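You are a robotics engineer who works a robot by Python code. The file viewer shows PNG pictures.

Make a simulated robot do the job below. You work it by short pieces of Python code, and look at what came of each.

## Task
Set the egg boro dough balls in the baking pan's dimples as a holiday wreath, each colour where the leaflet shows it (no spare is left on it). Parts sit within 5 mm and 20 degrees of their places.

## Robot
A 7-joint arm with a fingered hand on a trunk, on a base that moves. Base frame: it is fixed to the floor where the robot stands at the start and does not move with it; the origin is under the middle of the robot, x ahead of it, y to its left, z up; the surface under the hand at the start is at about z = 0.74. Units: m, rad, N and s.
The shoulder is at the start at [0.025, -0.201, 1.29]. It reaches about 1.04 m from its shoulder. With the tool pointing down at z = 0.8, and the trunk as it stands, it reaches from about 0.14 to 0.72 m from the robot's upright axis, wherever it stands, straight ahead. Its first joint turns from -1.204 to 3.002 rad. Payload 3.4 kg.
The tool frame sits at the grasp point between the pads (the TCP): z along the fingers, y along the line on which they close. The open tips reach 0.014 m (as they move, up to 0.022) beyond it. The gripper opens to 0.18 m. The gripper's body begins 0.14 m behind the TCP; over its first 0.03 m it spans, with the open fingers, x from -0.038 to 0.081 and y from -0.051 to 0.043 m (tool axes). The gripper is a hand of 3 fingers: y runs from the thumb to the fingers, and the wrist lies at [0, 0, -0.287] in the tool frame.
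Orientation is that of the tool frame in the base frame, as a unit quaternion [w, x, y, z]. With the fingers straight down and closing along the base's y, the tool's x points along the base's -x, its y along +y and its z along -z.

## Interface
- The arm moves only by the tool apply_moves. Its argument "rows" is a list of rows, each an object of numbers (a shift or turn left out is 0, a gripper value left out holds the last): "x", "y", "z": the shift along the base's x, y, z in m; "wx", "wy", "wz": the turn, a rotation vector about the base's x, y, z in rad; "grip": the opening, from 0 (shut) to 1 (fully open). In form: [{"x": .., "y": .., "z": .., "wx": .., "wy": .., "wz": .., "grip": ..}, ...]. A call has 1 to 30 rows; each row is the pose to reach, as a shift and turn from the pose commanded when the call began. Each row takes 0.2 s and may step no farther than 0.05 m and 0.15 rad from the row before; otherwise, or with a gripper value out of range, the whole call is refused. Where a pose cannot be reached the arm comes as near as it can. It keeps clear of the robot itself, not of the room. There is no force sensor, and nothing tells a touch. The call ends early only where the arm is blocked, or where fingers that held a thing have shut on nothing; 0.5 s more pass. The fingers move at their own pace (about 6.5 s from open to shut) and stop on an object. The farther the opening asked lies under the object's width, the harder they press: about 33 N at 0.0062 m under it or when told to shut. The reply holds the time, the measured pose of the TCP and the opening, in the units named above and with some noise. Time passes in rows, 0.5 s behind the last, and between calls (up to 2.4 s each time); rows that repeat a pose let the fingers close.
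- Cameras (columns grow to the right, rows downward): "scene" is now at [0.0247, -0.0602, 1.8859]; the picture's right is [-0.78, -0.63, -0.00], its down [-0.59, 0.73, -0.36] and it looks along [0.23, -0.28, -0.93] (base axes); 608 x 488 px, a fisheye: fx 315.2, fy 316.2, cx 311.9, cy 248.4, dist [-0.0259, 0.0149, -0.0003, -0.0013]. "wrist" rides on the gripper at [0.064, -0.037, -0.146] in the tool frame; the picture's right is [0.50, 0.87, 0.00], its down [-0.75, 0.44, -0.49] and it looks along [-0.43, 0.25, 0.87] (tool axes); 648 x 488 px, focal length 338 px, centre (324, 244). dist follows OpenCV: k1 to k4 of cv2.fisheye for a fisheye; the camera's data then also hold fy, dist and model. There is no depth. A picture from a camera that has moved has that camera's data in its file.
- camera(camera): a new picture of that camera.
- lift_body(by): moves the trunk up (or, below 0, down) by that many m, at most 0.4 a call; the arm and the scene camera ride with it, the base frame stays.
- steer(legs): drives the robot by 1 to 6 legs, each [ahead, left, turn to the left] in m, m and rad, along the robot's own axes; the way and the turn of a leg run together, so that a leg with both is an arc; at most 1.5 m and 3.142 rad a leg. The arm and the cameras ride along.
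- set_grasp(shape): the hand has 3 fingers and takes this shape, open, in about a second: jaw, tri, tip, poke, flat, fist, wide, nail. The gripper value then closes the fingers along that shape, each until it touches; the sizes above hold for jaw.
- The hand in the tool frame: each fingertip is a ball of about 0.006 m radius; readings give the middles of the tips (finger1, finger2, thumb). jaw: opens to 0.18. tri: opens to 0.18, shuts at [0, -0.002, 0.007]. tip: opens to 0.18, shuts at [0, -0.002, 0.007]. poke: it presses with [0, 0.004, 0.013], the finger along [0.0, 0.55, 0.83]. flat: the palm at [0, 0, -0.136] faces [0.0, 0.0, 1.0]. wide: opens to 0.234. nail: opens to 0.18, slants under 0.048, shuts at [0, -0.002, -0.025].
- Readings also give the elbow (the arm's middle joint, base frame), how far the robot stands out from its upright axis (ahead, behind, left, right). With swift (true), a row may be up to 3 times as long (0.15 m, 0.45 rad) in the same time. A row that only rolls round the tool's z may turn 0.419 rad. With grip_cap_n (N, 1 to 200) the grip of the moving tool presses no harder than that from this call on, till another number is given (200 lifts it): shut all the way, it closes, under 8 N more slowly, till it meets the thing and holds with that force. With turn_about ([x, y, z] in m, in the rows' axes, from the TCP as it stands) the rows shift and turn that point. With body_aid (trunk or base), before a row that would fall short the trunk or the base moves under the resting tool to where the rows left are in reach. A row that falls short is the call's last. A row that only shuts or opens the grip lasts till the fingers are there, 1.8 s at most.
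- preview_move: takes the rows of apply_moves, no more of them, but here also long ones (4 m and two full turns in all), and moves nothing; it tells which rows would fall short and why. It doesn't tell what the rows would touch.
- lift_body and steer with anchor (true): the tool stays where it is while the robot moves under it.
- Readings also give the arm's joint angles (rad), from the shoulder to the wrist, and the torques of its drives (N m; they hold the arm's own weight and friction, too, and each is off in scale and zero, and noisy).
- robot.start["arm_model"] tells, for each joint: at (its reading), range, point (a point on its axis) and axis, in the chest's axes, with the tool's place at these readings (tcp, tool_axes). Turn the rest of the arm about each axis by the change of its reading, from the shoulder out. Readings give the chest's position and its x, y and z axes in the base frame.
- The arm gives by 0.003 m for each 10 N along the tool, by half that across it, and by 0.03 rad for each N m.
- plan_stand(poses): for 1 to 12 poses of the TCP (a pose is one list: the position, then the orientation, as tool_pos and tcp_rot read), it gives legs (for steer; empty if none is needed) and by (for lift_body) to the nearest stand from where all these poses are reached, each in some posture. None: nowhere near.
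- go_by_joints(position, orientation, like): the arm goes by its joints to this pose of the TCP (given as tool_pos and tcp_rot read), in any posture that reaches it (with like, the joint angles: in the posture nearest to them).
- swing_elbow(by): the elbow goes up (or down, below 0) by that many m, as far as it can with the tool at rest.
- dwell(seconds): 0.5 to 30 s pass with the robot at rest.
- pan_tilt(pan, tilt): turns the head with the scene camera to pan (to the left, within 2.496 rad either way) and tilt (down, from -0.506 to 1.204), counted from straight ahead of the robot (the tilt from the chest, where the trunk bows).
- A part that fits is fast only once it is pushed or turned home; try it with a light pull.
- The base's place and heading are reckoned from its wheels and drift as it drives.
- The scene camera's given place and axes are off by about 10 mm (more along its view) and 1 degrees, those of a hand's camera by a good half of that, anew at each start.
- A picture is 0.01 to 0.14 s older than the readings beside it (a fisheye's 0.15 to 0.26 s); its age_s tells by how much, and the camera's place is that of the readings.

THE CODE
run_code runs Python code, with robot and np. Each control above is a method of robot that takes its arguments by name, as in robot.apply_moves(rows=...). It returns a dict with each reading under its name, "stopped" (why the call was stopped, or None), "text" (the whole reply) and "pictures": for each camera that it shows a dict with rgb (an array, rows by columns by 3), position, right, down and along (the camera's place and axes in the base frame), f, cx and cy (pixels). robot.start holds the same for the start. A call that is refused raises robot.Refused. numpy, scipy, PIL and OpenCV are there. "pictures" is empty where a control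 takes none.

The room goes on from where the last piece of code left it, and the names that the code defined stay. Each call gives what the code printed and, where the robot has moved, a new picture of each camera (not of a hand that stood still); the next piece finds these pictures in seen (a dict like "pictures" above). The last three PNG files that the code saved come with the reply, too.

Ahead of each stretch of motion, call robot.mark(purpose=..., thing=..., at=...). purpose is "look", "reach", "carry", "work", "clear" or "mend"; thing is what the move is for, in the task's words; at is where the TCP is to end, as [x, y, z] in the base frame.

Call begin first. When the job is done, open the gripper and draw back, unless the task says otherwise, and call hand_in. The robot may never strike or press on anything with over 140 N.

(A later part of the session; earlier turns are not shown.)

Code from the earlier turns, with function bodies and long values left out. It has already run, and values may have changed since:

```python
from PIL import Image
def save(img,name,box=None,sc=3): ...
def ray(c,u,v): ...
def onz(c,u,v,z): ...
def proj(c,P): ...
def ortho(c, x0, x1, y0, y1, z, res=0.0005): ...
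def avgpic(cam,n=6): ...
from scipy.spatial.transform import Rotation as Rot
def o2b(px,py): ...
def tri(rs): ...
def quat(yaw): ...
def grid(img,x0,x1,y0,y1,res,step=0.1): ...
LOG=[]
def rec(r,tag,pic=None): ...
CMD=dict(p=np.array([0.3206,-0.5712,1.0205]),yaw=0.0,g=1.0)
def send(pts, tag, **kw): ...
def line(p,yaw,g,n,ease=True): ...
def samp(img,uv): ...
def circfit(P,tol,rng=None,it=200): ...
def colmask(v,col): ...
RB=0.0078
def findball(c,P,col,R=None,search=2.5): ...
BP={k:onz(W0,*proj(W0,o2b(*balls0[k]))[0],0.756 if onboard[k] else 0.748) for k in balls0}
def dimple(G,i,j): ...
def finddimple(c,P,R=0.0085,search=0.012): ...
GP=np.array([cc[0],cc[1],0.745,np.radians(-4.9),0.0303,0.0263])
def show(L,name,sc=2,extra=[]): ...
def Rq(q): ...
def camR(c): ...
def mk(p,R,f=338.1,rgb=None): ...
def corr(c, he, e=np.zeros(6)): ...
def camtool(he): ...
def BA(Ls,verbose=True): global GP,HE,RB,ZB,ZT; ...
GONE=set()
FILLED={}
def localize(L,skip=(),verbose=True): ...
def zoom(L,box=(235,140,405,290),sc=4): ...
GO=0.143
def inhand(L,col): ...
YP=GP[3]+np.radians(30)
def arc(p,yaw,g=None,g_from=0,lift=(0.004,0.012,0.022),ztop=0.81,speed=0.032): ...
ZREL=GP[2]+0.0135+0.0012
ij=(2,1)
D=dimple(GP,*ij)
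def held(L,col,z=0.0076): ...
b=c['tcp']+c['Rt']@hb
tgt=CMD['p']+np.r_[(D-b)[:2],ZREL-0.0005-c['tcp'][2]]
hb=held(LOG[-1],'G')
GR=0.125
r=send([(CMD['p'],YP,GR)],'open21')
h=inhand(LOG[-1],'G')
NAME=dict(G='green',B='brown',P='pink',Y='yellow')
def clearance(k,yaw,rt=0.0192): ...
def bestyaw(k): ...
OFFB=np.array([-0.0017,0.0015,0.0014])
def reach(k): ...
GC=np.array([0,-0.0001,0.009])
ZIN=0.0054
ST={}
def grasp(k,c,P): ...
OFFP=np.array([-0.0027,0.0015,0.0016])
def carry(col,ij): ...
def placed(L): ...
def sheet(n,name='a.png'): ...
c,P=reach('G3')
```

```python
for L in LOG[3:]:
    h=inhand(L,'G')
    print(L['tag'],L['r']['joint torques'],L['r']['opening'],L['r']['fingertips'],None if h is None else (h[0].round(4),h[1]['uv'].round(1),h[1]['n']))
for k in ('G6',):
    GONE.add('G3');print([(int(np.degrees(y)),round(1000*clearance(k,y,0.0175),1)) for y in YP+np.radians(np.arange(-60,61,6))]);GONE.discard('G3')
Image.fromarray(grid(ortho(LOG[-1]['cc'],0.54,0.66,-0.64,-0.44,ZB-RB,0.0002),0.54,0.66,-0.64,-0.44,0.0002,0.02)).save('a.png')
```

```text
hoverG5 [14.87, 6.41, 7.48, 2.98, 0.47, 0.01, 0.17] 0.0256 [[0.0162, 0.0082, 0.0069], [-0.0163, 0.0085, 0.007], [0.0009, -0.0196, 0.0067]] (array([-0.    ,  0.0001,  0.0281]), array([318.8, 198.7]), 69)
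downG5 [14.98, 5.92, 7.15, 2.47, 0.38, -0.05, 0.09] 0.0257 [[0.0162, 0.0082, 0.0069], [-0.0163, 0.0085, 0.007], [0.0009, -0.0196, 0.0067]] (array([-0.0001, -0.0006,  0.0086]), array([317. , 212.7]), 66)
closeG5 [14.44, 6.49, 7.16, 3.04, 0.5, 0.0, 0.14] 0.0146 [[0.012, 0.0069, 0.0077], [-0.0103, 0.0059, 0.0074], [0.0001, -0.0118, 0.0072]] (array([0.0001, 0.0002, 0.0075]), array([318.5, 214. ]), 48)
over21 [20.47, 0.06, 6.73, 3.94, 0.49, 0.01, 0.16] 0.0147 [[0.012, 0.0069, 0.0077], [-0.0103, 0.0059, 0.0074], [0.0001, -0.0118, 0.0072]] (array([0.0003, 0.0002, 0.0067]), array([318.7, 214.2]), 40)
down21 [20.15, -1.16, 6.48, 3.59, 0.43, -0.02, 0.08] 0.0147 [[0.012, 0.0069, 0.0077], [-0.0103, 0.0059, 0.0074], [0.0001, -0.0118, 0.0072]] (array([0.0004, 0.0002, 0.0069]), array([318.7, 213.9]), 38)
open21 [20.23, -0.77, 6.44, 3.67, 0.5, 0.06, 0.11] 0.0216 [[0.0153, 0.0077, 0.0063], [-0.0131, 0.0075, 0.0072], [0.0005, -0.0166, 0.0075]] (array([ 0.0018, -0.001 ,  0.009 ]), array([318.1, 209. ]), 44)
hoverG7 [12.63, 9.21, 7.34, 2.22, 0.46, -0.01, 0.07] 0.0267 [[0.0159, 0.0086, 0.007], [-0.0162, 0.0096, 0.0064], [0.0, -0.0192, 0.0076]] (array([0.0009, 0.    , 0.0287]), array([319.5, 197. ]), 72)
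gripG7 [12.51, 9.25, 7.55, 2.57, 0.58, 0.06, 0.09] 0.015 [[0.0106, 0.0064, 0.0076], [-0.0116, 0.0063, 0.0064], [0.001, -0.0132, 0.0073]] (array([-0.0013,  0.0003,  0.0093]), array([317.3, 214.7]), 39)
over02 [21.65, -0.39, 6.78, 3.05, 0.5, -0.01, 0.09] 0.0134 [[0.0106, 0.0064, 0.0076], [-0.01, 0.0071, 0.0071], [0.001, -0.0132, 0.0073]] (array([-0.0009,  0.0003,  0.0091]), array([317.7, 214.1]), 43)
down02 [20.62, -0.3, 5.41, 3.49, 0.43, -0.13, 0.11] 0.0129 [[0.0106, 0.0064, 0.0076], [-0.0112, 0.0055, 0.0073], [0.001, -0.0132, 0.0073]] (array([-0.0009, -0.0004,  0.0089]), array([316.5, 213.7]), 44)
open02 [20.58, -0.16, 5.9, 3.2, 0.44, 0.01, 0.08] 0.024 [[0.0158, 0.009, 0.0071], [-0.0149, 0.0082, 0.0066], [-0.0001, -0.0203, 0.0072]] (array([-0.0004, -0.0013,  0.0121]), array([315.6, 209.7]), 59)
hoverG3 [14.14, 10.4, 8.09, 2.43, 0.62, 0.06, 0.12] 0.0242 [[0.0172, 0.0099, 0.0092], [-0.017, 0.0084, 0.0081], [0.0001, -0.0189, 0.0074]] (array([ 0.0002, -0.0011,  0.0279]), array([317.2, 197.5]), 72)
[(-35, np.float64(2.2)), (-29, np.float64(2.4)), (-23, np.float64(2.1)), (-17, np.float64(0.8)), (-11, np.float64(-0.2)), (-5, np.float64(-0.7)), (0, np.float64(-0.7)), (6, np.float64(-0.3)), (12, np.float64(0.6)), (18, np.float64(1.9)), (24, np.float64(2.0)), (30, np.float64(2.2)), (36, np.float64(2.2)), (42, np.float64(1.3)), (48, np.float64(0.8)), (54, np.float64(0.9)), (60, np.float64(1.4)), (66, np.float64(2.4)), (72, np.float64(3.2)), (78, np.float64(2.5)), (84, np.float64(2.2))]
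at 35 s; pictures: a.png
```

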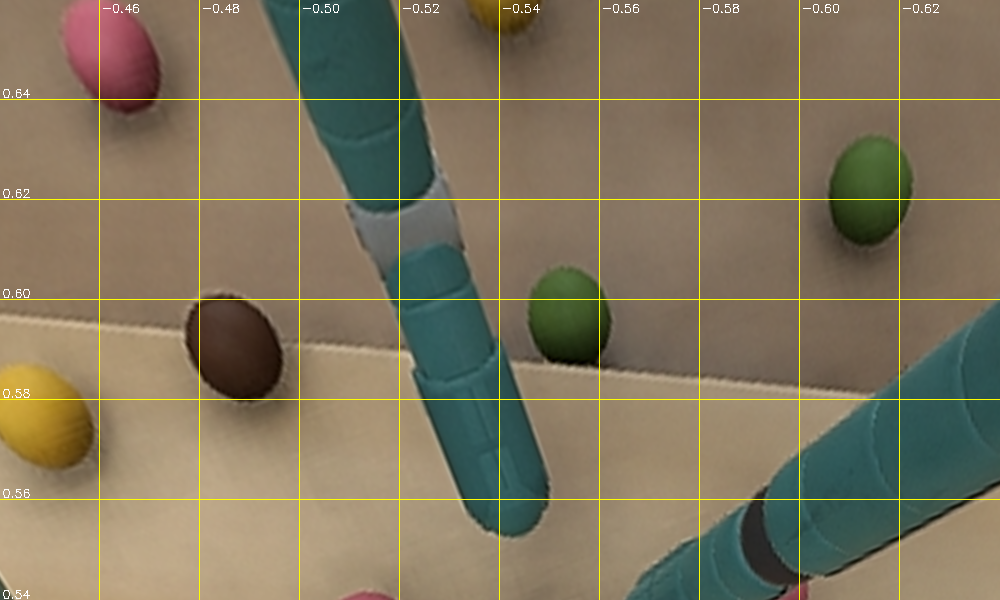

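```python
GC=np.array([0,-0.0001,0.0095])
def carry(col,ij):
    D=dimple(GP,*ij);z=max(D[2]+ZIN+ST['z'],D[2]+0.0147)
    robot.mark(purpose='carry',thing=NAME[col]+' dough ball',at=[D[0],D[1],z])
    r=send(arc(np.r_[D[:2],z+0.02]-OFFP,YP),'over%d%d'%ij)
    assert r['stopped'] is None and 0.011<r['opening']<0.019
    L=LOG[-1];c=localize(L);hb=held(L,col,ST['z']);print('  held',hb,r['joint torques'])
    if hb is None: hb=ST['hb']
    if hb is None: hb=np.array([0,0,ST['z']])
    assert np.linalg.norm(hb[:2])<0.0025 and len(L['dim'])>=4
    b=c['tcp']+c['Rt']@hb;d=np.r_[(D-b)[:2],z-c['tcp'][2]]+[0,0,-0.0004]
    assert np.linalg.norm(d[:2])<0.005
    tgt=CMD['p']+d
    pts=line(tgt,YP,None,4)
    pts=[(np.r_[tgt[:2] if i else (tgt[:2]+p[:2])/2,p[2]],y,g) for i,(p,y,g) in enumerate(pts)]
    r=send(pts,'down%d%d'%ij)
    assert r['stopped'] is None
    c=localize(LOG[-1]);print('  ball-dimple',((c['tcp']+c['Rt']@hb-D)*1000).round(1),r['joint torques'])
    robot.mark(purpose='clear',thing=NAME[col]+' dough ball',at=list(c['tcp']+[0,0,0.022]))
    r=send([(CMD['p'],YP,GR)],'open%d%d'%ij);FILLED[ij]=col
    localize(LOG[-1],verbose=False);print('  placed',placed(LOG[-1]))
    assert r['opening']>0.0195
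def grasp(k,c,P):
    yaw=CMD['yaw']
    tgt=CMD['p']+(P-(c['tcp']+c['Rt']@GC))+[0,0,-0.0002]
    pts=line(tgt,yaw,None,4)
    pts=[(np.r_[tgt[:2] if i else (tgt[:2]+p[:2])/2,p[2]],y,g) for i,(p,y,g) in enumerate(pts)]
    r=send(pts+[(tgt,yaw,0.0)],'grip'+k)
    assert r['stopped'] is None
    GONE.add(k);L=LOG[-1];c=localize(L)
    ST['z']=c['tcp'][2]-P[2];ST['hb']=held(L,k[0],ST['z']);print('  held',ST['hb'])
    assert 0.011<r['opening']<0.019
grasp('G3',c,P);carry('G',(0,3))
c,P=reach('G0');sheet(6,'a.png')
grasp('G0',c,P);carry('G',(1,4))
c,P=reach('G1');sheet(6,'b.png')
```

```text
gripG3 t 37.4 cmd [ 0.5277 -0.5569  0.7666] got [0.5265, -0.5555, 0.7678] [-0.001, 0.08, 0.997, 0.003] open 0.0131 stopped None
  loc gripG3 nb 15 nd 6 rms px 0.13 e [-0.1  0.7  0.6 -1.  -0.9  0.6] tcp [ 0.5262 -0.5545  0.7683] tcp-cmd [-1.5  2.4  1.8]
  held [-0.00080872  0.00005363  0.0096958 ]
over03 t 41.4 cmd [ 0.6257 -0.2402  0.779 ] got [0.6248, -0.2381, 0.7797] [0.001, -0.215, 0.977, -0.001] open 0.0114 stopped None
  loc over03 nb 0 nd 23 rms px 0.1 e [-0.7  0.2  0.   2.1 -0.1  2. ] tcp [ 0.6227 -0.2388  0.78  ] tcp-cmd [-3.   1.4  1. ]
  held [-0.00115313 -0.00027791  0.0096958 ] [21.98, 0.08, 7.11, 3.24, 0.66, 0.15, 0.08]
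down03 t 42.7 cmd [ 0.6248 -0.2403  0.7593] got [0.6226, -0.2386, 0.7622] [0.0, -0.215, 0.977, 0.0] open 0.0136 stopped None
  loc down03 nb 0 nd 21 rms px 0.09 e [-1.3 -1.3  0.7 -0.  -0.3 -1.5] tcp [ 0.6225 -0.2389  0.7618] tcp-cmd [-2.4  1.4  2.5]
  ball-dimple [0.6 0.  6.6] [21.27, 0.48, 6.56, 3.69, 0.52, 0.0, 0.13]
open03 t 43.8 cmd [ 0.6248 -0.2403  0.7593] got [0.6227, -0.2386, 0.7622] [0.0, -0.215, 0.977, 0.0] open 0.0217 stopped None
  placed {(0, 2): ([1.1, -1.1], 39), (0, 3): ([0.9, -0.2], 53)}
hoverG0 t 46.5 cmd [ 0.6585 -0.4094  0.7735] got [0.6568, -0.4083, 0.7748] [0.0, -0.215, 0.977, 0.001] open 0.0252 stopped None
  loc hoverG0 nb 1 nd 9 rms px 0.06 e [-1.4 -0.4  1.   1.3  0.5  1. ] tcp [ 0.6563 -0.4078  0.7749] tcp-cmd [-2.2  1.6  1.4]
  ball seen off by [-0.  0.  0.] 71
gripG0 t 48.8 cmd [ 0.6589 -0.4094  0.7548] got [0.6578, -0.4081, 0.756] [0.001, -0.215, 0.977, 0.0] open 0.0126 stopped None
  loc gripG0 nb 1 nd 10 rms px 0.07 e [-0.5 -0.   0.5 -0.8  0.3  0.2] tcp [ 0.6566 -0.4069  0.7562] tcp-cmd [-2.3  2.6  1.4]
  held [-0.00113663 -0.00083765  0.00927174]
over14 t 51.3 cmd [ 0.5949 -0.284   0.7786] got [0.5936, -0.2829, 0.7805] [-0.001, -0.215, 0.977, 0.001] open 0.0127 stopped None
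  loc over14 nb 0 nd 20 rms px 0.1 e [-0.5 -0.6  0.3 -0.5  0.5  0.4] tcp [ 0.592  -0.2816  0.7801] tcp-cmd [-2.9  2.4  1.5]
  held [-0.00120633 -0.00084926  0.00927174] [20.21, 2.11, 7.51, 3.72, 0.51, 0.01, 0.15]
down14 t 52.5 cmd [ 0.5936 -0.2846  0.7583] got [0.5921, -0.2826, 0.7598] [-0.001, -0.215, 0.977, 0.003] open 0.0136 stopped None
  loc down14 nb 0 nd 19 rms px 0.08 e [-0.6  0.5 -0.4 -0.2  0.7 -0.4] tcp [ 0.5909 -0.2826  0.7608] tcp-cmd [-2.7  2.   2.5]
  ball-dimple [ 0.2 -0.4  6. ] [19.44, 1.38, 6.73, 3.35, 0.45, 0.04, 0.1]
open14 t 54.0 cmd [ 0.5936 -0.2846  0.7583] got [0.592, -0.2825, 0.76] [-0.001, -0.215, 0.977, 0.003] open 0.0216 stopped None
  placed {(2, 1): ([-1.5, -2.7], 67), (0, 2): ([0.9, -1.3], 35), (1, 4): ([-0.1, -0.5], 48)}
hoverG1 t 57.9 cmd [ 0.6264 -0.616   0.7735] got [0.6242, -0.613, 0.7753] [0.0, -0.216, 0.976, 0.001] open 0.0239 stopped None
  loc hoverG1 nb 11 nd 2 rms px 0.13 e [-0.1  1.1  1.3  0.6  1.4 -1.1] tcp [ 0.6245 -0.6128  0.775 ] tcp-cmd [-2.   3.2  1.5]
  ball seen off by [-0.2 -0.   0. ] 67
at 58 s; pictures: scene, wrist, a.png, b.png
```

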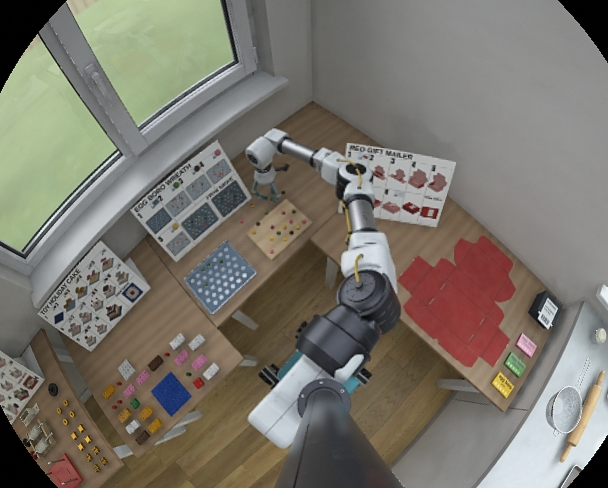

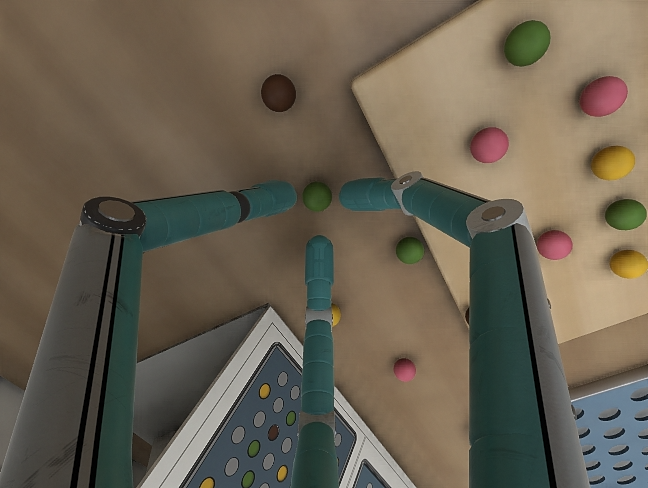

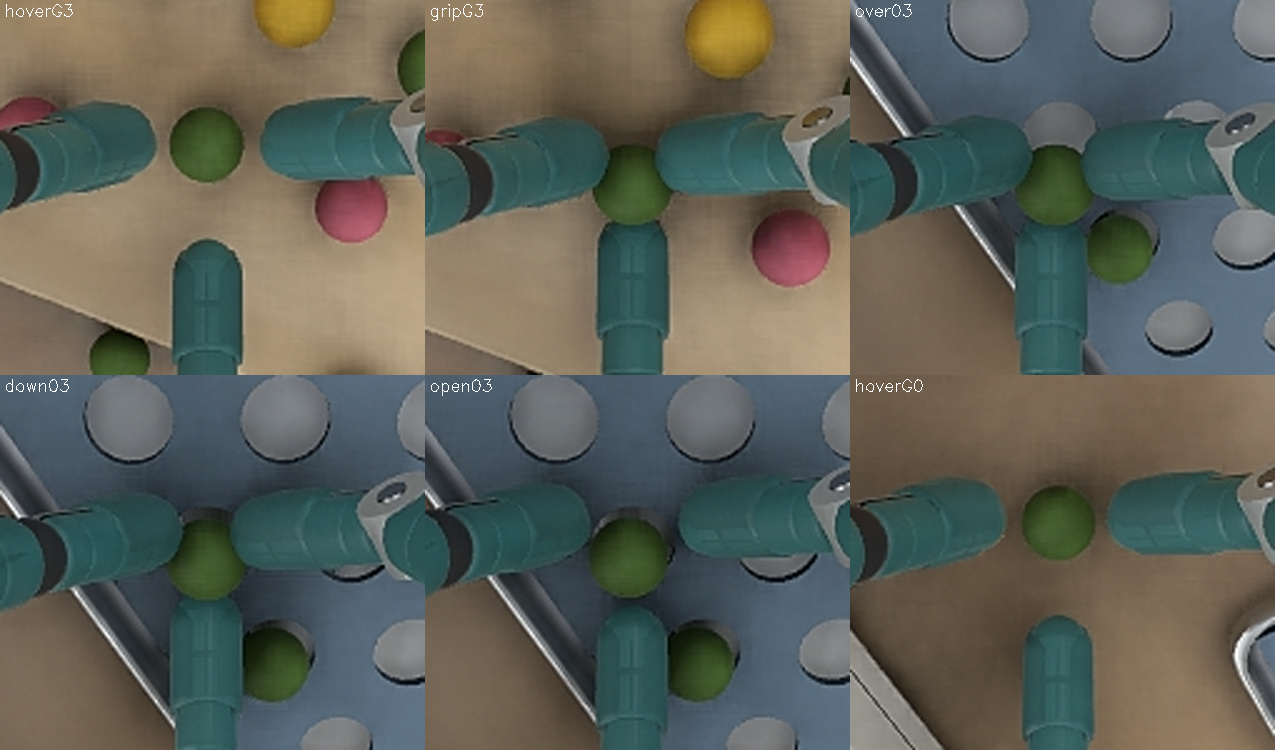

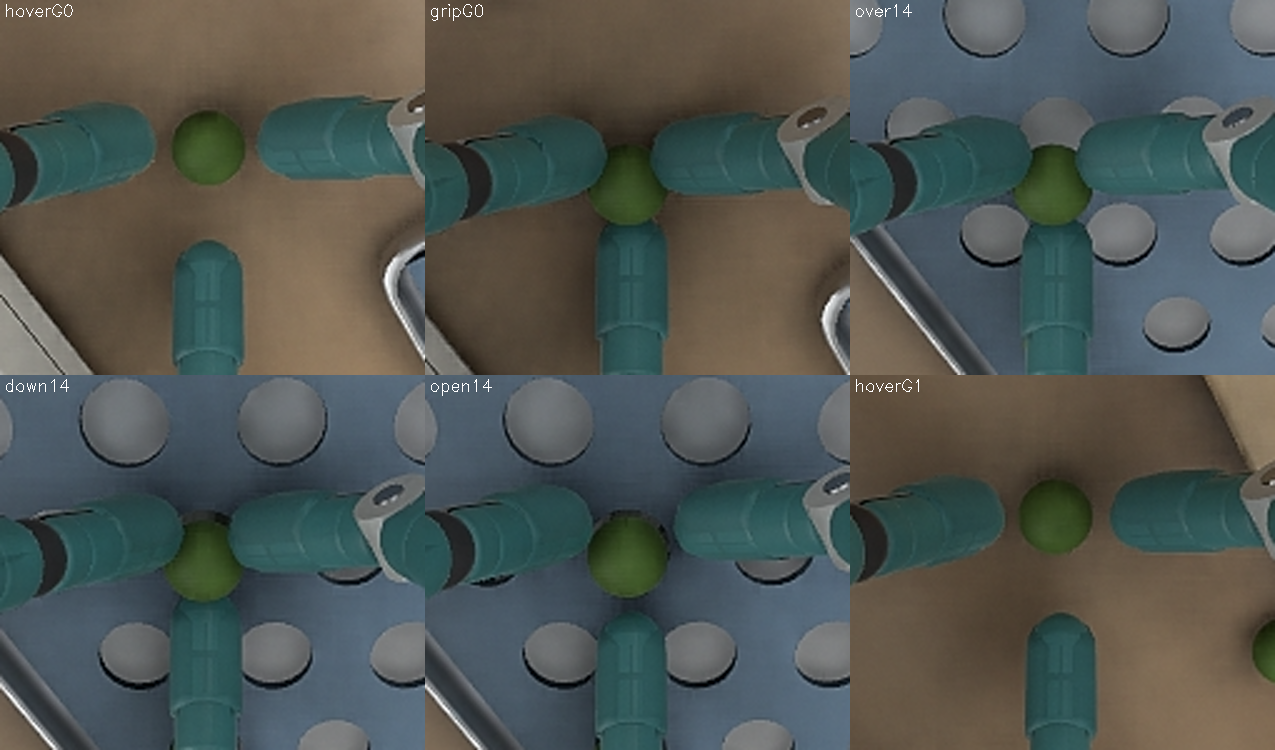

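```python
GC=np.array([-0.0004,-0.0003,0.0091]);OFFB=np.array([-0.0016,0.0022,0.0015])
def grasp(k,c,P):
    yaw=CMD['yaw']
    tgt=CMD['p']+(P-(c['tcp']+c['Rt']@GC))+[0,0,-0.0002]
    pts=line(tgt,yaw,None,4)
    pts=[(np.r_[tgt[:2] if i else (tgt[:2]+p[:2])/2,p[2]],y,g) for i,(p,y,g) in enumerate(pts)]
    r=send(pts+[(tgt,yaw,0.0)],'grip'+k)
    assert r['stopped'] is None
    GONE.add(k);L=LOG[-1];c=localize(L,verbose=False)
    ST['z']=c['tcp'][2]-P[2];ST['hb']=held(L,k[0],ST['z']);print('  held',ST['hb'])
    assert 0.009<r['opening']<0.019
def carry(col,ij):
    D=dimple(GP,*ij);z=max(D[2]+ZIN+ST['z'],D[2]+0.0147)
    robot.mark(purpose='carry',thing=NAME[col]+' dough ball',at=[D[0],D[1],z])
    r=send(arc(np.r_[D[:2],z+0.02]-OFFP,YP),'over%d%d'%ij)
    assert r['stopped'] is None and 0.009<r['opening']<0.019
    setdown(col,ij)
def setdown(col,ij):
    D=dimple(GP,*ij);z=max(D[2]+ZIN+ST['z'],D[2]+0.0147)
    L=LOG[-1];c=localize(L);hb=held(L,col,ST['z']);print('  held',hb)
    if hb is None: hb=ST['hb']
    if hb is None: hb=np.array([-0.0007,-0.0002,ST['z']])
    assert np.linalg.norm(hb[:2])<0.003 and len(L['dim'])>=4
    b=c['tcp']+c['Rt']@hb;d=np.r_[(D-b)[:2],z-c['tcp'][2]]+[0,0,-0.0004]
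    assert np.linalg.norm(d[:2])<0.005
    tgt=CMD['p']+d
    pts=line(tgt,YP,None,4)
    pts=[(np.r_[tgt[:2] if i else (tgt[:2]+p[:2])/2,p[2]],y,g) for i,(p,y,g) in enumerate(pts)]
    r=send(pts,'down%d%d'%ij)
    assert r['stopped'] is None
    c=localize(LOG[-1],verbose=False);e=c['tcp']+c['Rt']@hb-D;print('  ball-dimple',(e*1000).round(1))
    assert np.linalg.norm(e[:2])<0.003
    robot.mark(purpose='clear',thing=NAME[col]+' dough ball',at=list(c['tcp']+[0,0,0.022]))
    r=send([(CMD['p'],YP,GR)],'open%d%d'%ij);FILLED[ij]=col
    localize(LOG[-1],verbose=False);print('  placed',placed(LOG[-1]))
    assert r['opening']>0.0185
def reach(k,yaw=None,g=None):
    if yaw is None: yaw,cl=bestyaw(k)
    print('  yaw',np.degrees(yaw).round(),'clearance',(1000*clearance(k,yaw)).round(1))
    robot.mark(purpose='reach',thing=NAME[k[0]]+' dough ball',at=list(BP[k]+[0,0,0.009]))
    r=send(arc(BP[k]+[0,0,0.008+0.02]-OFFB,yaw,g or GO),'hover'+k)
    assert r['stopped'] is None
    L=LOG[-1];c=localize(L)
    f=findball(c,BP[k],k[0],search=1.5)
    P=onz(c,*f['uv'],BP[k][2]);print('  ball seen off by',((P-BP[k])*1000).round(1),f['n'])
    assert np.linalg.norm(P-BP[k])<0.002
    return c,P
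grasp('G1',c,P);carry('G',(2,5))
c,P=reach('G4');sheet(6,'a.png')
grasp('G4',c,P);carry('G',(4,2))
c,P=reach('G6',np.radians(30),GR);sheet(6,'b.png')
print((P-(c['tcp']+c['Rt']@GC))*1000)
```

```text
gripG1 t 60.0 cmd [ 0.626  -0.6176  0.7543] got [0.6249, -0.6161, 0.7553] [0.0, -0.216, 0.976, 0.001] open 0.0123 stopped None
  held [-0.00047009  0.00056964  0.00808617]
over25 t 63.9 cmd [ 0.5668 -0.297   0.7786] got [0.5653, -0.2944, 0.78] [0.0, -0.216, 0.976, 0.0] open 0.012 stopped None
  loc over25 nb 0 nd 15 rms px 0.08 e [-0.7 -0.7 -0.3  0.2  0.8 -0.7] tcp [ 0.5638 -0.2953  0.7799] tcp-cmd [-3.   1.8  1.3]
  held [-0.00050659  0.00069439  0.00808617]
down25 t 65.2 cmd [ 0.5668 -0.2981  0.7586] got [0.5657, -0.2962, 0.7598] [0.001, -0.216, 0.976, 0.001] open 0.012 stopped None
  ball-dimple [0.2 0.6 7.2]
open25 t 66.6 cmd [ 0.5668 -0.2981  0.7586] got [0.5662, -0.2963, 0.7596] [0.0, -0.216, 0.976, 0.001] open 0.0228 stopped None
  placed {(2, 1): ([-1.7, -2.7], 64), (0, 3): ([-0.8, -1.2], 37), (1, 4): ([-0.4, -0.6], 47), (2, 5): ([-0.1, 1.2], 42)}
  yaw 25.0 clearance 6.2
hoverG4 t 70.5 cmd [ 0.5107 -0.6256  0.7851] got [0.5103, -0.6234, 0.785] [0.001, -0.216, 0.976, 0.001] open 0.0259 stopped None
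  loc hoverG4 nb 11 nd 4 rms px 0.12 e [ 0.3 -0.   0.2  0.2 -0.7 -0.3] tcp [ 0.5094 -0.6227  0.7863] tcp-cmd [-1.2  2.9  1.2]
  ball seen off by [0.1 0.  0. ] 72
gripG4 t 72.9 cmd [ 0.5099 -0.6261  0.7664] got [0.5077, -0.6238, 0.7673] [0.0, -0.216, 0.976, 0.001] open 0.013 stopped None
  held [-0.00018183  0.00079079  0.00887811]
over42 t 77.3 cmd [ 0.5213 -0.2     0.7786] got [0.5196, -0.1978, 0.7808] [0.0, -0.216, 0.976, 0.0] open 0.0125 stopped None
  loc over42 nb 0 nd 18 rms px 0.06 e [-1.6 -1.   1.5 -0.2  0.5  1.5] tcp [ 0.5185 -0.1982  0.78  ] tcp-cmd [-2.8  1.8  1.4]
  held [-0.00041191  0.00111392  0.00887811]
down42 t 78.4 cmd [ 0.5214 -0.2015  0.7584] got [0.5207, -0.199, 0.7594] [0.0, -0.216, 0.976, 0.0] open 0.0144 stopped None
  ball-dimple [ 0.1 -0.9  6.2]
open42 t 79.8 cmd [ 0.5214 -0.2015  0.7584] got [0.5205, -0.1988, 0.7594] [0.0, -0.216, 0.976, 0.001] open 0.0211 stopped None
  placed {(2, 1): ([-1.9, -2.3], 65), (0, 2): ([0.5, -0.7], 39), (1, 4): ([-1.7, 0.1], 47), (2, 5): ([-0.5, 1.8], 56), (4, 2): ([-0.8, -0.8], 46)}
  yaw 30.0 clearance 0.7
hoverG6 t 83.5 cmd [ 0.4935 -0.5169  0.7851] got [0.4921, -0.516, 0.7871] [0.0, -0.258, 0.966, 0.001] open 0.0233 stopped None
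  loc hoverG6 nb 12 nd 17 rms px 0.08 e [ 0.5  0.2  0.6  1.9  0.1 -0.3] tcp [ 0.492  -0.5151  0.787 ] tcp-cmd [-1.6  1.8  1.9]
  ball seen off by [-0.  0.  0.] 72
[ -0.54215118   0.50545984 -19.25839429]
at 83 s; pictures: scene, wrist, a.png, b.png
```

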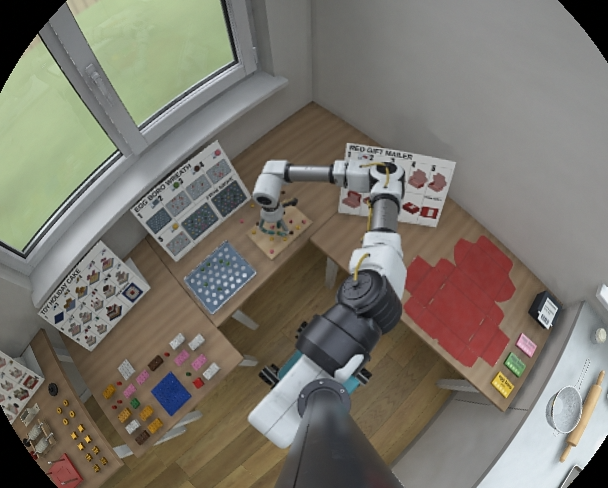

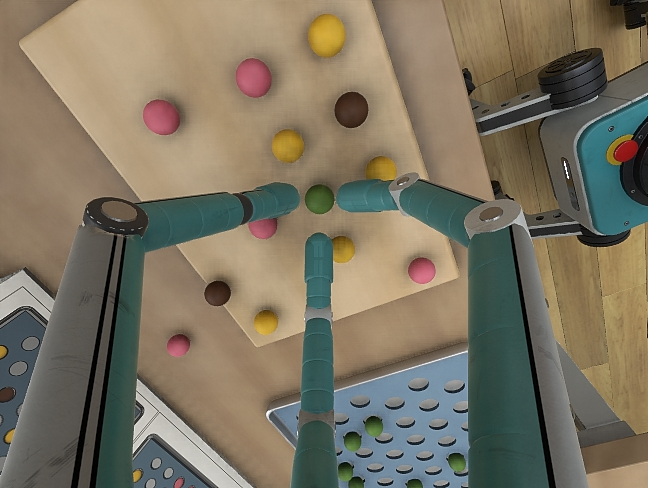

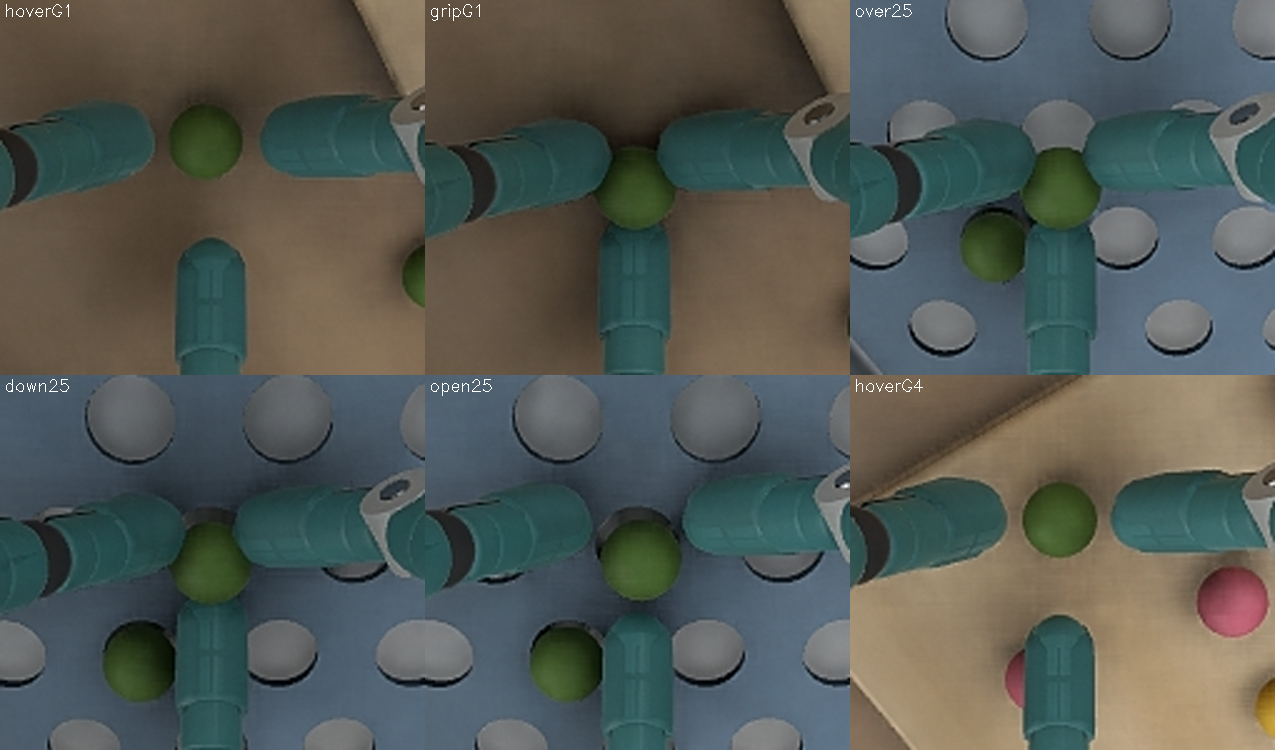

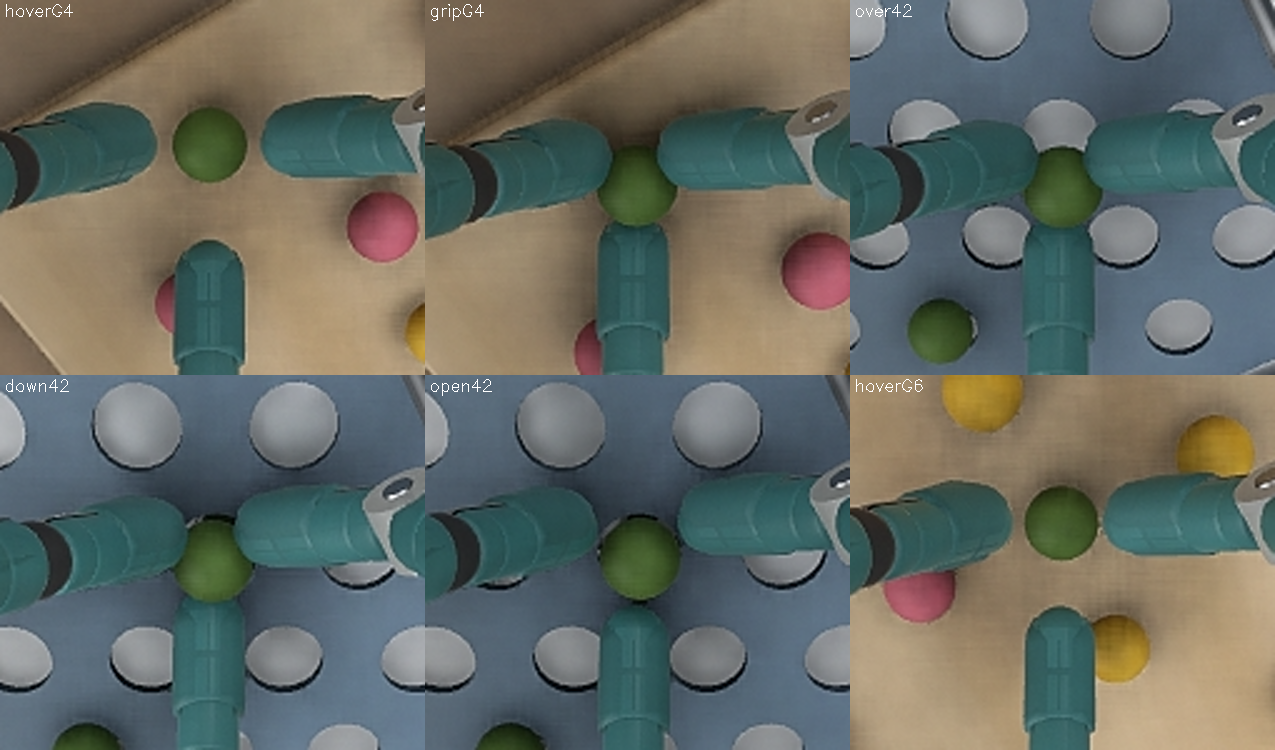

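```python
GC=np.array([-0.0001,-0.0003,0.0093])
grasp('G6',c,P);carry('G',(4,4))
c,P=reach('B0');sheet(6,'a.png')
def drift(L):
    return {k:((onz(L['cc'],*f['uv'],BP[k][2])-BP[k])[:2]*1000).round(1).tolist() for k,f in L['balls'].items()}
print(drift(LOG[-1]))
grasp('B0',c,P);carry('B',(1,1))
c,P=reach('B2');sheet(6,'b.png');print(drift(LOG[-1]))
show(LOG[-2],'c.png')
```

```text
gripG6 t 85.7 cmd [ 0.4933 -0.5162  0.7659] got [0.4917, -0.5147, 0.7681] [0.001, -0.258, 0.966, 0.0] open 0.0147 stopped None
  held [-0.00007419  0.0000088   0.00898755]
over44 t 89.0 cmd [ 0.5159 -0.2616  0.7786] got [0.5143, -0.2606, 0.7807] [0.001, -0.217, 0.976, 0.002] open 0.0146 stopped None
  loc over44 nb 0 nd 19 rms px 0.08 e [ 0.1 -1.3  0.2  0.   0.4 -1.5] tcp [ 0.5134 -0.26    0.7806] tcp-cmd [-2.4  1.6  1.9]
  held [-0.00001063 -0.00017608  0.00898755]
down44 t 90.9 cmd [ 0.5155 -0.2615  0.7579] got [0.5147, -0.2599, 0.7593] [0.002, -0.217, 0.976, 0.003] open 0.0148 stopped None
  ball-dimple [0.3 0.  5.7]
open44 t 92.1 cmd [ 0.5155 -0.2615  0.7579] got [0.5145, -0.2607, 0.7588] [0.001, -0.217, 0.976, 0.002] open 0.0241 stopped None
  placed {(0, 2): ([-0.3, -1.7], 48), (0, 3): ([0.2, -0.3], 49), (1, 4): ([-0.6, -0.3], 46), (4, 2): ([-1.2, -1.6], 49), (4, 4): ([-0.9, -1.4], 46)}
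  yaw 25.0 clearance 16.9
hoverB0 t 95.9 cmd [ 0.586  -0.4932  0.7851] got [0.5847, -0.4914, 0.7875] [0.001, -0.217, 0.976, 0.003] open 0.0241 stopped None
  loc hoverB0 nb 7 nd 10 rms px 0.12 e [-1.8  0.6  0.3 -1.4  0.2  0.5] tcp [ 0.5843 -0.4909  0.7855] tcp-cmd [-1.7  2.3  0.4]
  ball seen off by [-0.1  0.   0. ] 72
{'G2': [-0.1, 0.1], 'B0': [-0.1, 0.0], 'P0': [0.2, -0.1], 'P1': [-0.0, 0.0], 'P4': [-0.0, -0.0], 'Y1': [0.2, 0.0], 'Y2': [-0.0, -0.0]}
gripB0 t 98.1 cmd [ 0.5858 -0.4931  0.7674] got [0.5837, -0.4914, 0.7696] [0.001, -0.217, 0.976, 0.003] open 0.0123 stopped None
  held [-0.00025099  0.00066739  0.01043311]
over11 t 101.8 cmd [ 0.603  -0.1917  0.7798] got [0.6007, -0.1888, 0.782] [0.001, -0.217, 0.976, 0.002] open 0.0124 stopped None
  loc over11 nb 0 nd 13 rms px 0.09 e [-1.8 -2.1  1.1 -0.6  0.4  0.3] tcp [ 0.6    -0.1892  0.7816] tcp-cmd [-3.   2.5  1.9]
  held [-0.00028374  0.00078321  0.01043311]
down11 t 102.9 cmd [ 0.6034 -0.1936  0.7591] got [0.6009, -0.1913, 0.761] [0.001, -0.217, 0.976, 0.003] open 0.0128 stopped None
  ball-dimple [ 0.  -1.   4.5]
open11 t 104.1 cmd [ 0.6034 -0.1936  0.7591] got [0.6009, -0.1913, 0.7609] [0.001, -0.217, 0.976, 0.003] open 0.0231 stopped None
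  placed {(0, 3): ([0.8, 0.2], 65), (1, 4): ([-0.1, 0.1], 52), (4, 2): ([-0.3, -0.7], 62), (1, 1): ([-0.2, -1.9], 44)}
  yaw 27.0 clearance 5.6
hoverB2 t 108.5 cmd [ 0.456  -0.5496  0.7851] got [0.455, -0.5476, 0.7879] [-0.001, -0.234, 0.972, 0.0] open 0.0266 stopped None
  loc hoverB2 nb 10 nd 10 rms px 0.08 e [-0.5  0.2  0.3  1.3  0.8  0.5] tcp [ 0.455  -0.5476  0.787 ] tcp-cmd [-1.   2.   1.9]
  ball seen off by [-0. -0.  0.] 72
{'B2': [-0.0, -0.0], 'P0': [0.1, -0.0], 'P1': [-0.1, 0.1], 'P3': [0.0, -0.0], 'P4': [-0.0, -0.1], 'P5': [-0.0, -0.0], 'Y1': [0.1, -0.0], 'Y3': [-0.0, -0.0], 'Y4': [-0.0, 0.1], 'Y5': [0.1, 0.1]}
at 109 s; pictures: scene, wrist, a.png, b.png, c.png
```

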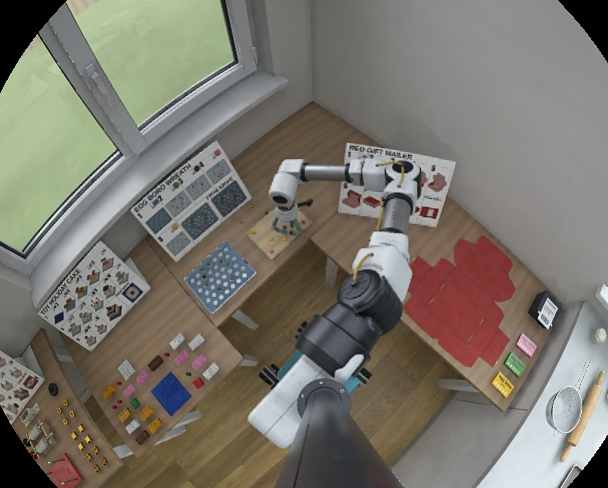

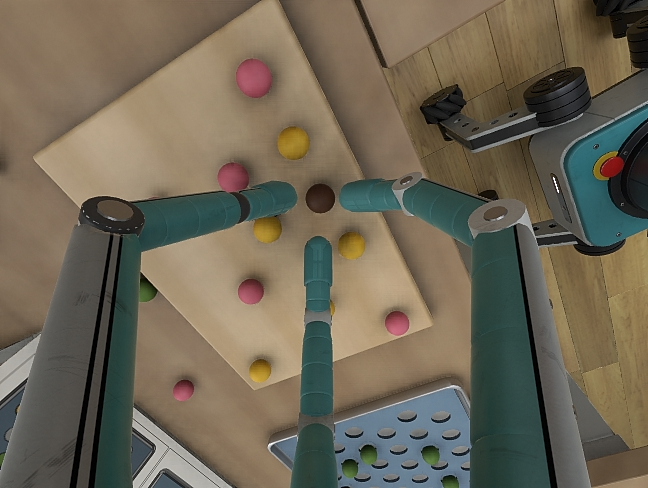

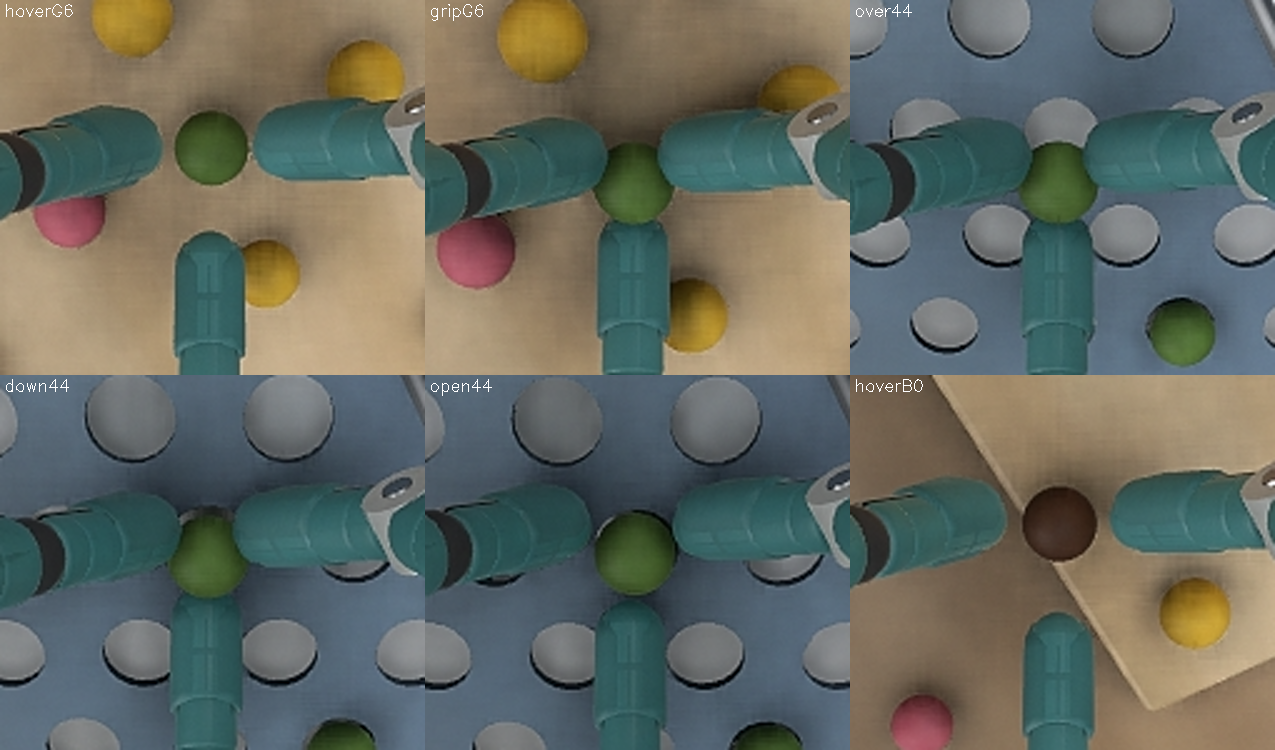

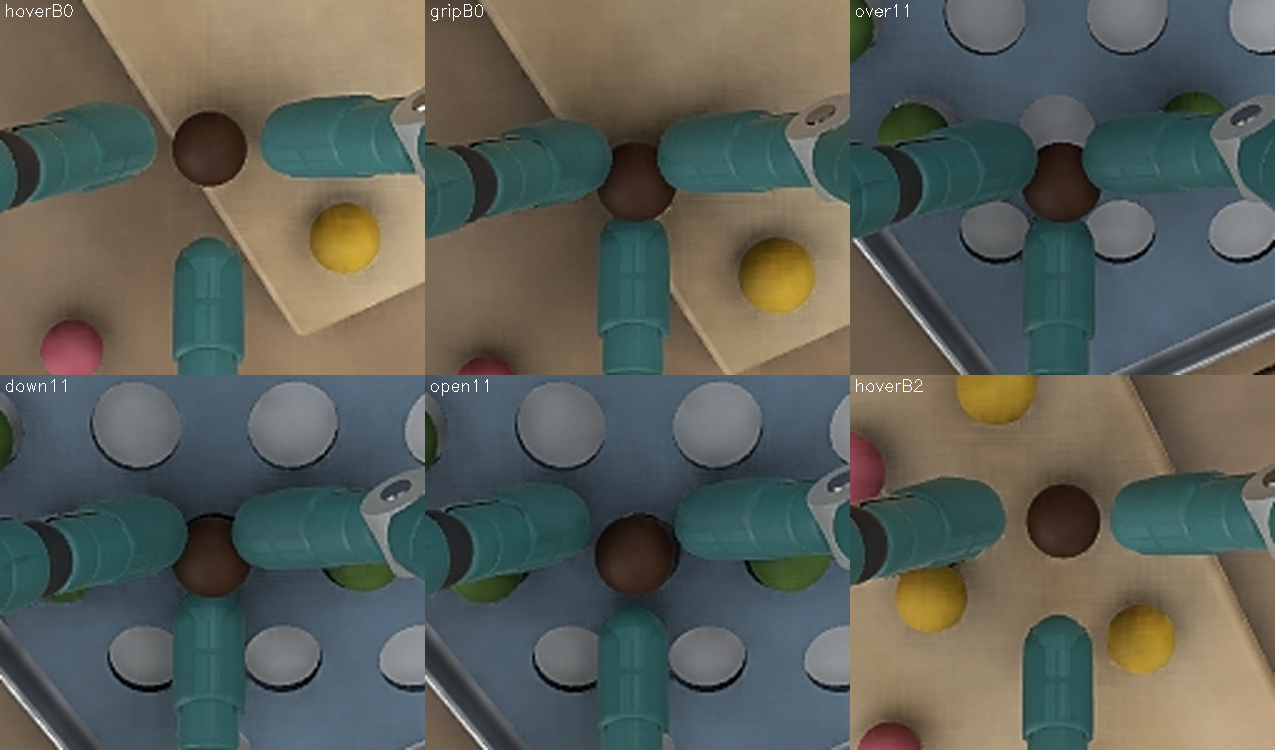

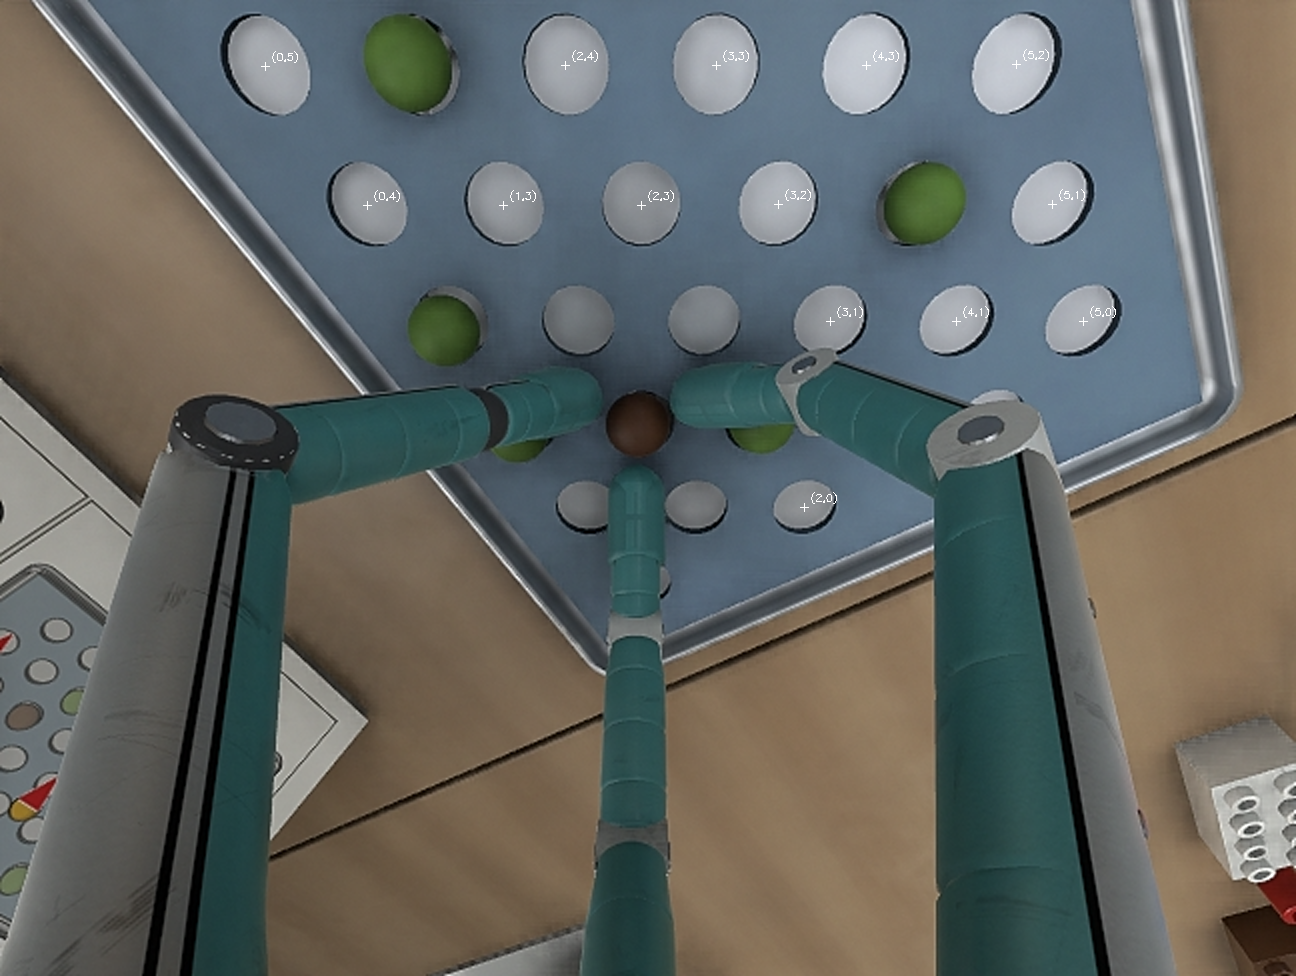

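```python
GC=np.array([-0.0001,-0.0003,0.0090])
grasp('B2',c,P);carry('B',(3,4))
c,P=reach('P0');sheet(6,'a.png')
grasp('P0',c,P);carry('P',(0,4))
c,P=reach('P4');sheet(6,'b.png')
grasp('P4',c,P);carry('P',(3,1))
c,P=reach('P1');sheet(6,'c.png');print(drift(LOG[-1]))
```

```text
gripB2 t 110.9 cmd [ 0.4551 -0.5492  0.7655] got [0.4532, -0.5486, 0.7669] [-0.001, -0.234, 0.972, 0.0] open 0.0147 stopped None
  held [-0.00040407  0.00032327  0.00813804]
over34 t 114.5 cmd [ 0.5413 -0.2793  0.7786] got [0.5393, -0.2774, 0.7802] [0.001, -0.218, 0.976, 0.0] open 0.0133 stopped None
  loc over34 nb 0 nd 13 rms px 0.13 e [-1.6 -1.   0.1 -0.1  0.  -0.1] tcp [ 0.5381 -0.2775  0.7801] tcp-cmd [-3.2  1.8  1.4]
  held [-0.00020901  0.00040547  0.00813804]
down34 t 116.0 cmd [ 0.5418 -0.2801  0.7584] got [0.54, -0.2782, 0.7615] [0.001, -0.218, 0.976, 0.001] open 0.0133 stopped None
  ball-dimple [ 0.5 -0.2  6.7]
open34 t 117.4 cmd [ 0.5418 -0.2801  0.7584] got [0.5399, -0.2785, 0.7612] [0.001, -0.218, 0.976, 0.0] open 0.0256 stopped None
  placed {(2, 1): ([-1.7, -2.6], 59), (0, 2): ([-0.2, -1.8], 49), (0, 3): ([0.4, -0.5], 48), (1, 4): ([-0.5, -0.5], 52), (4, 2): ([-0.8, -1.9], 52), (3, 4): ([0.2, -1.4], 53)}
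  yaw 25.0 clearance 35.9
hoverP0 t 118.1 cmd [ 0.6535 -0.4628  0.7734] got [0.5404, -0.2779, 0.766] [0.001, -0.218, 0.976, 0.0] open 0.0228 stopped stopped in row 2: the held thing left the tool; the commanded pose is now the measured one
Traceback (most recent call last):
  File "code22", line 4, in <module>
    c,P=reach('P0');sheet(6,'a.png')
        ~~~~~^^^^^^
  File "code20", line 43, in reach
    assert r['stopped'] is None
           ^^^^^^^^^^^^^^^^^^^^
AssertionError
at 118 s; pictures: scene, wrist
```

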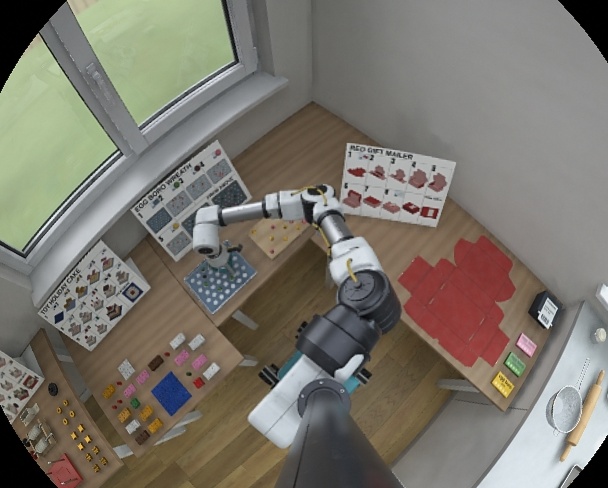

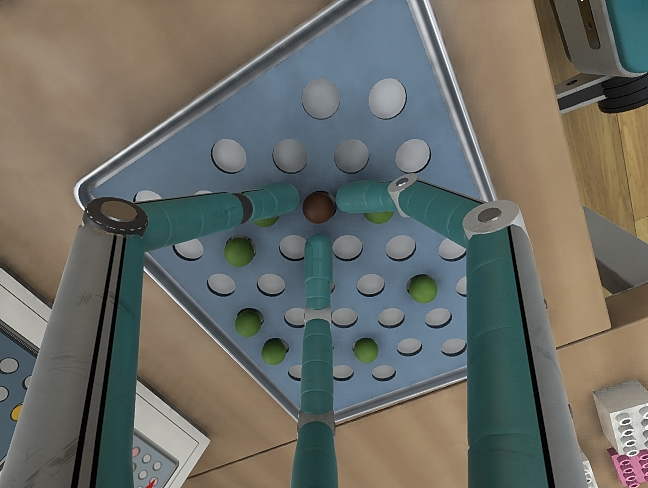

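```python
L=LOG[-1];CMD['p']=np.array(L['r']['tool_pos']);CMD['yaw']=2*np.arctan2(0.218,0.976);L['cmd']=CMD['p'].copy()
localize(L);print(placed(L));sheet(6,'a.png')
k='P0';robot.mark(purpose='reach',thing='pink dough ball',at=list(BP[k]+[0,0,0.009]))
r=send(arc(BP[k]+[0,0,0.029]-OFFB*0.5,YP,GO,lift=(0.007,0.017)),'hover'+k)
c=localize(LOG[-1]);f=findball(c,BP[k],k[0],search=1.5);P=onz(c,*f['uv'],BP[k][2]);print(P-BP[k],placed(LOG[-1]))
print(Rot.from_matrix(c['Rt']@Rq(quat(YP)).T).as_rotvec())
```

```text
loc hoverP0 nb 0 nd 13 rms px 0.1 e [-1.2 -0.5 -0.1  0.9  0.5 -0.1] tcp [ 0.539  -0.279   0.7653] tcp-cmd [-1.4 -1.1 -0.7]
{(2, 1): ([-1.7, -2.6], 68), (0, 2): ([0.6, -1.2], 48), (0, 3): ([-1.1, -0.7], 49), (1, 4): ([-0.5, -0.4], 57), (4, 2): ([-0.3, -1.9], 46), (3, 4): ([0.4, -1.7], 49)}
hoverP0 t 121.0 cmd [ 0.6527 -0.4617  0.7752] got [0.6512, -0.463, 0.7736] [0.0, -0.218, 0.976, 0.001] open 0.0255 stopped None
  loc hoverP0 nb 2 nd 7 rms px 0.24 e [-1.  -0.1  1.1 -0.8 -0.1  0.7] tcp [ 0.6513 -0.4621  0.7747] tcp-cmd [-1.4 -0.4 -0.5]
[0.00042313 0.00023589 0.        ] {(2, 1): ([-1.2, -3.5], 51), (2, 5): ([0.4, 0.2], 50), (3, 4): ([1.0, -2.6], 67)}
[ 0.00294082 -0.0026493   0.00314893]
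at 121 s; pictures: scene, wrist, a.png
```

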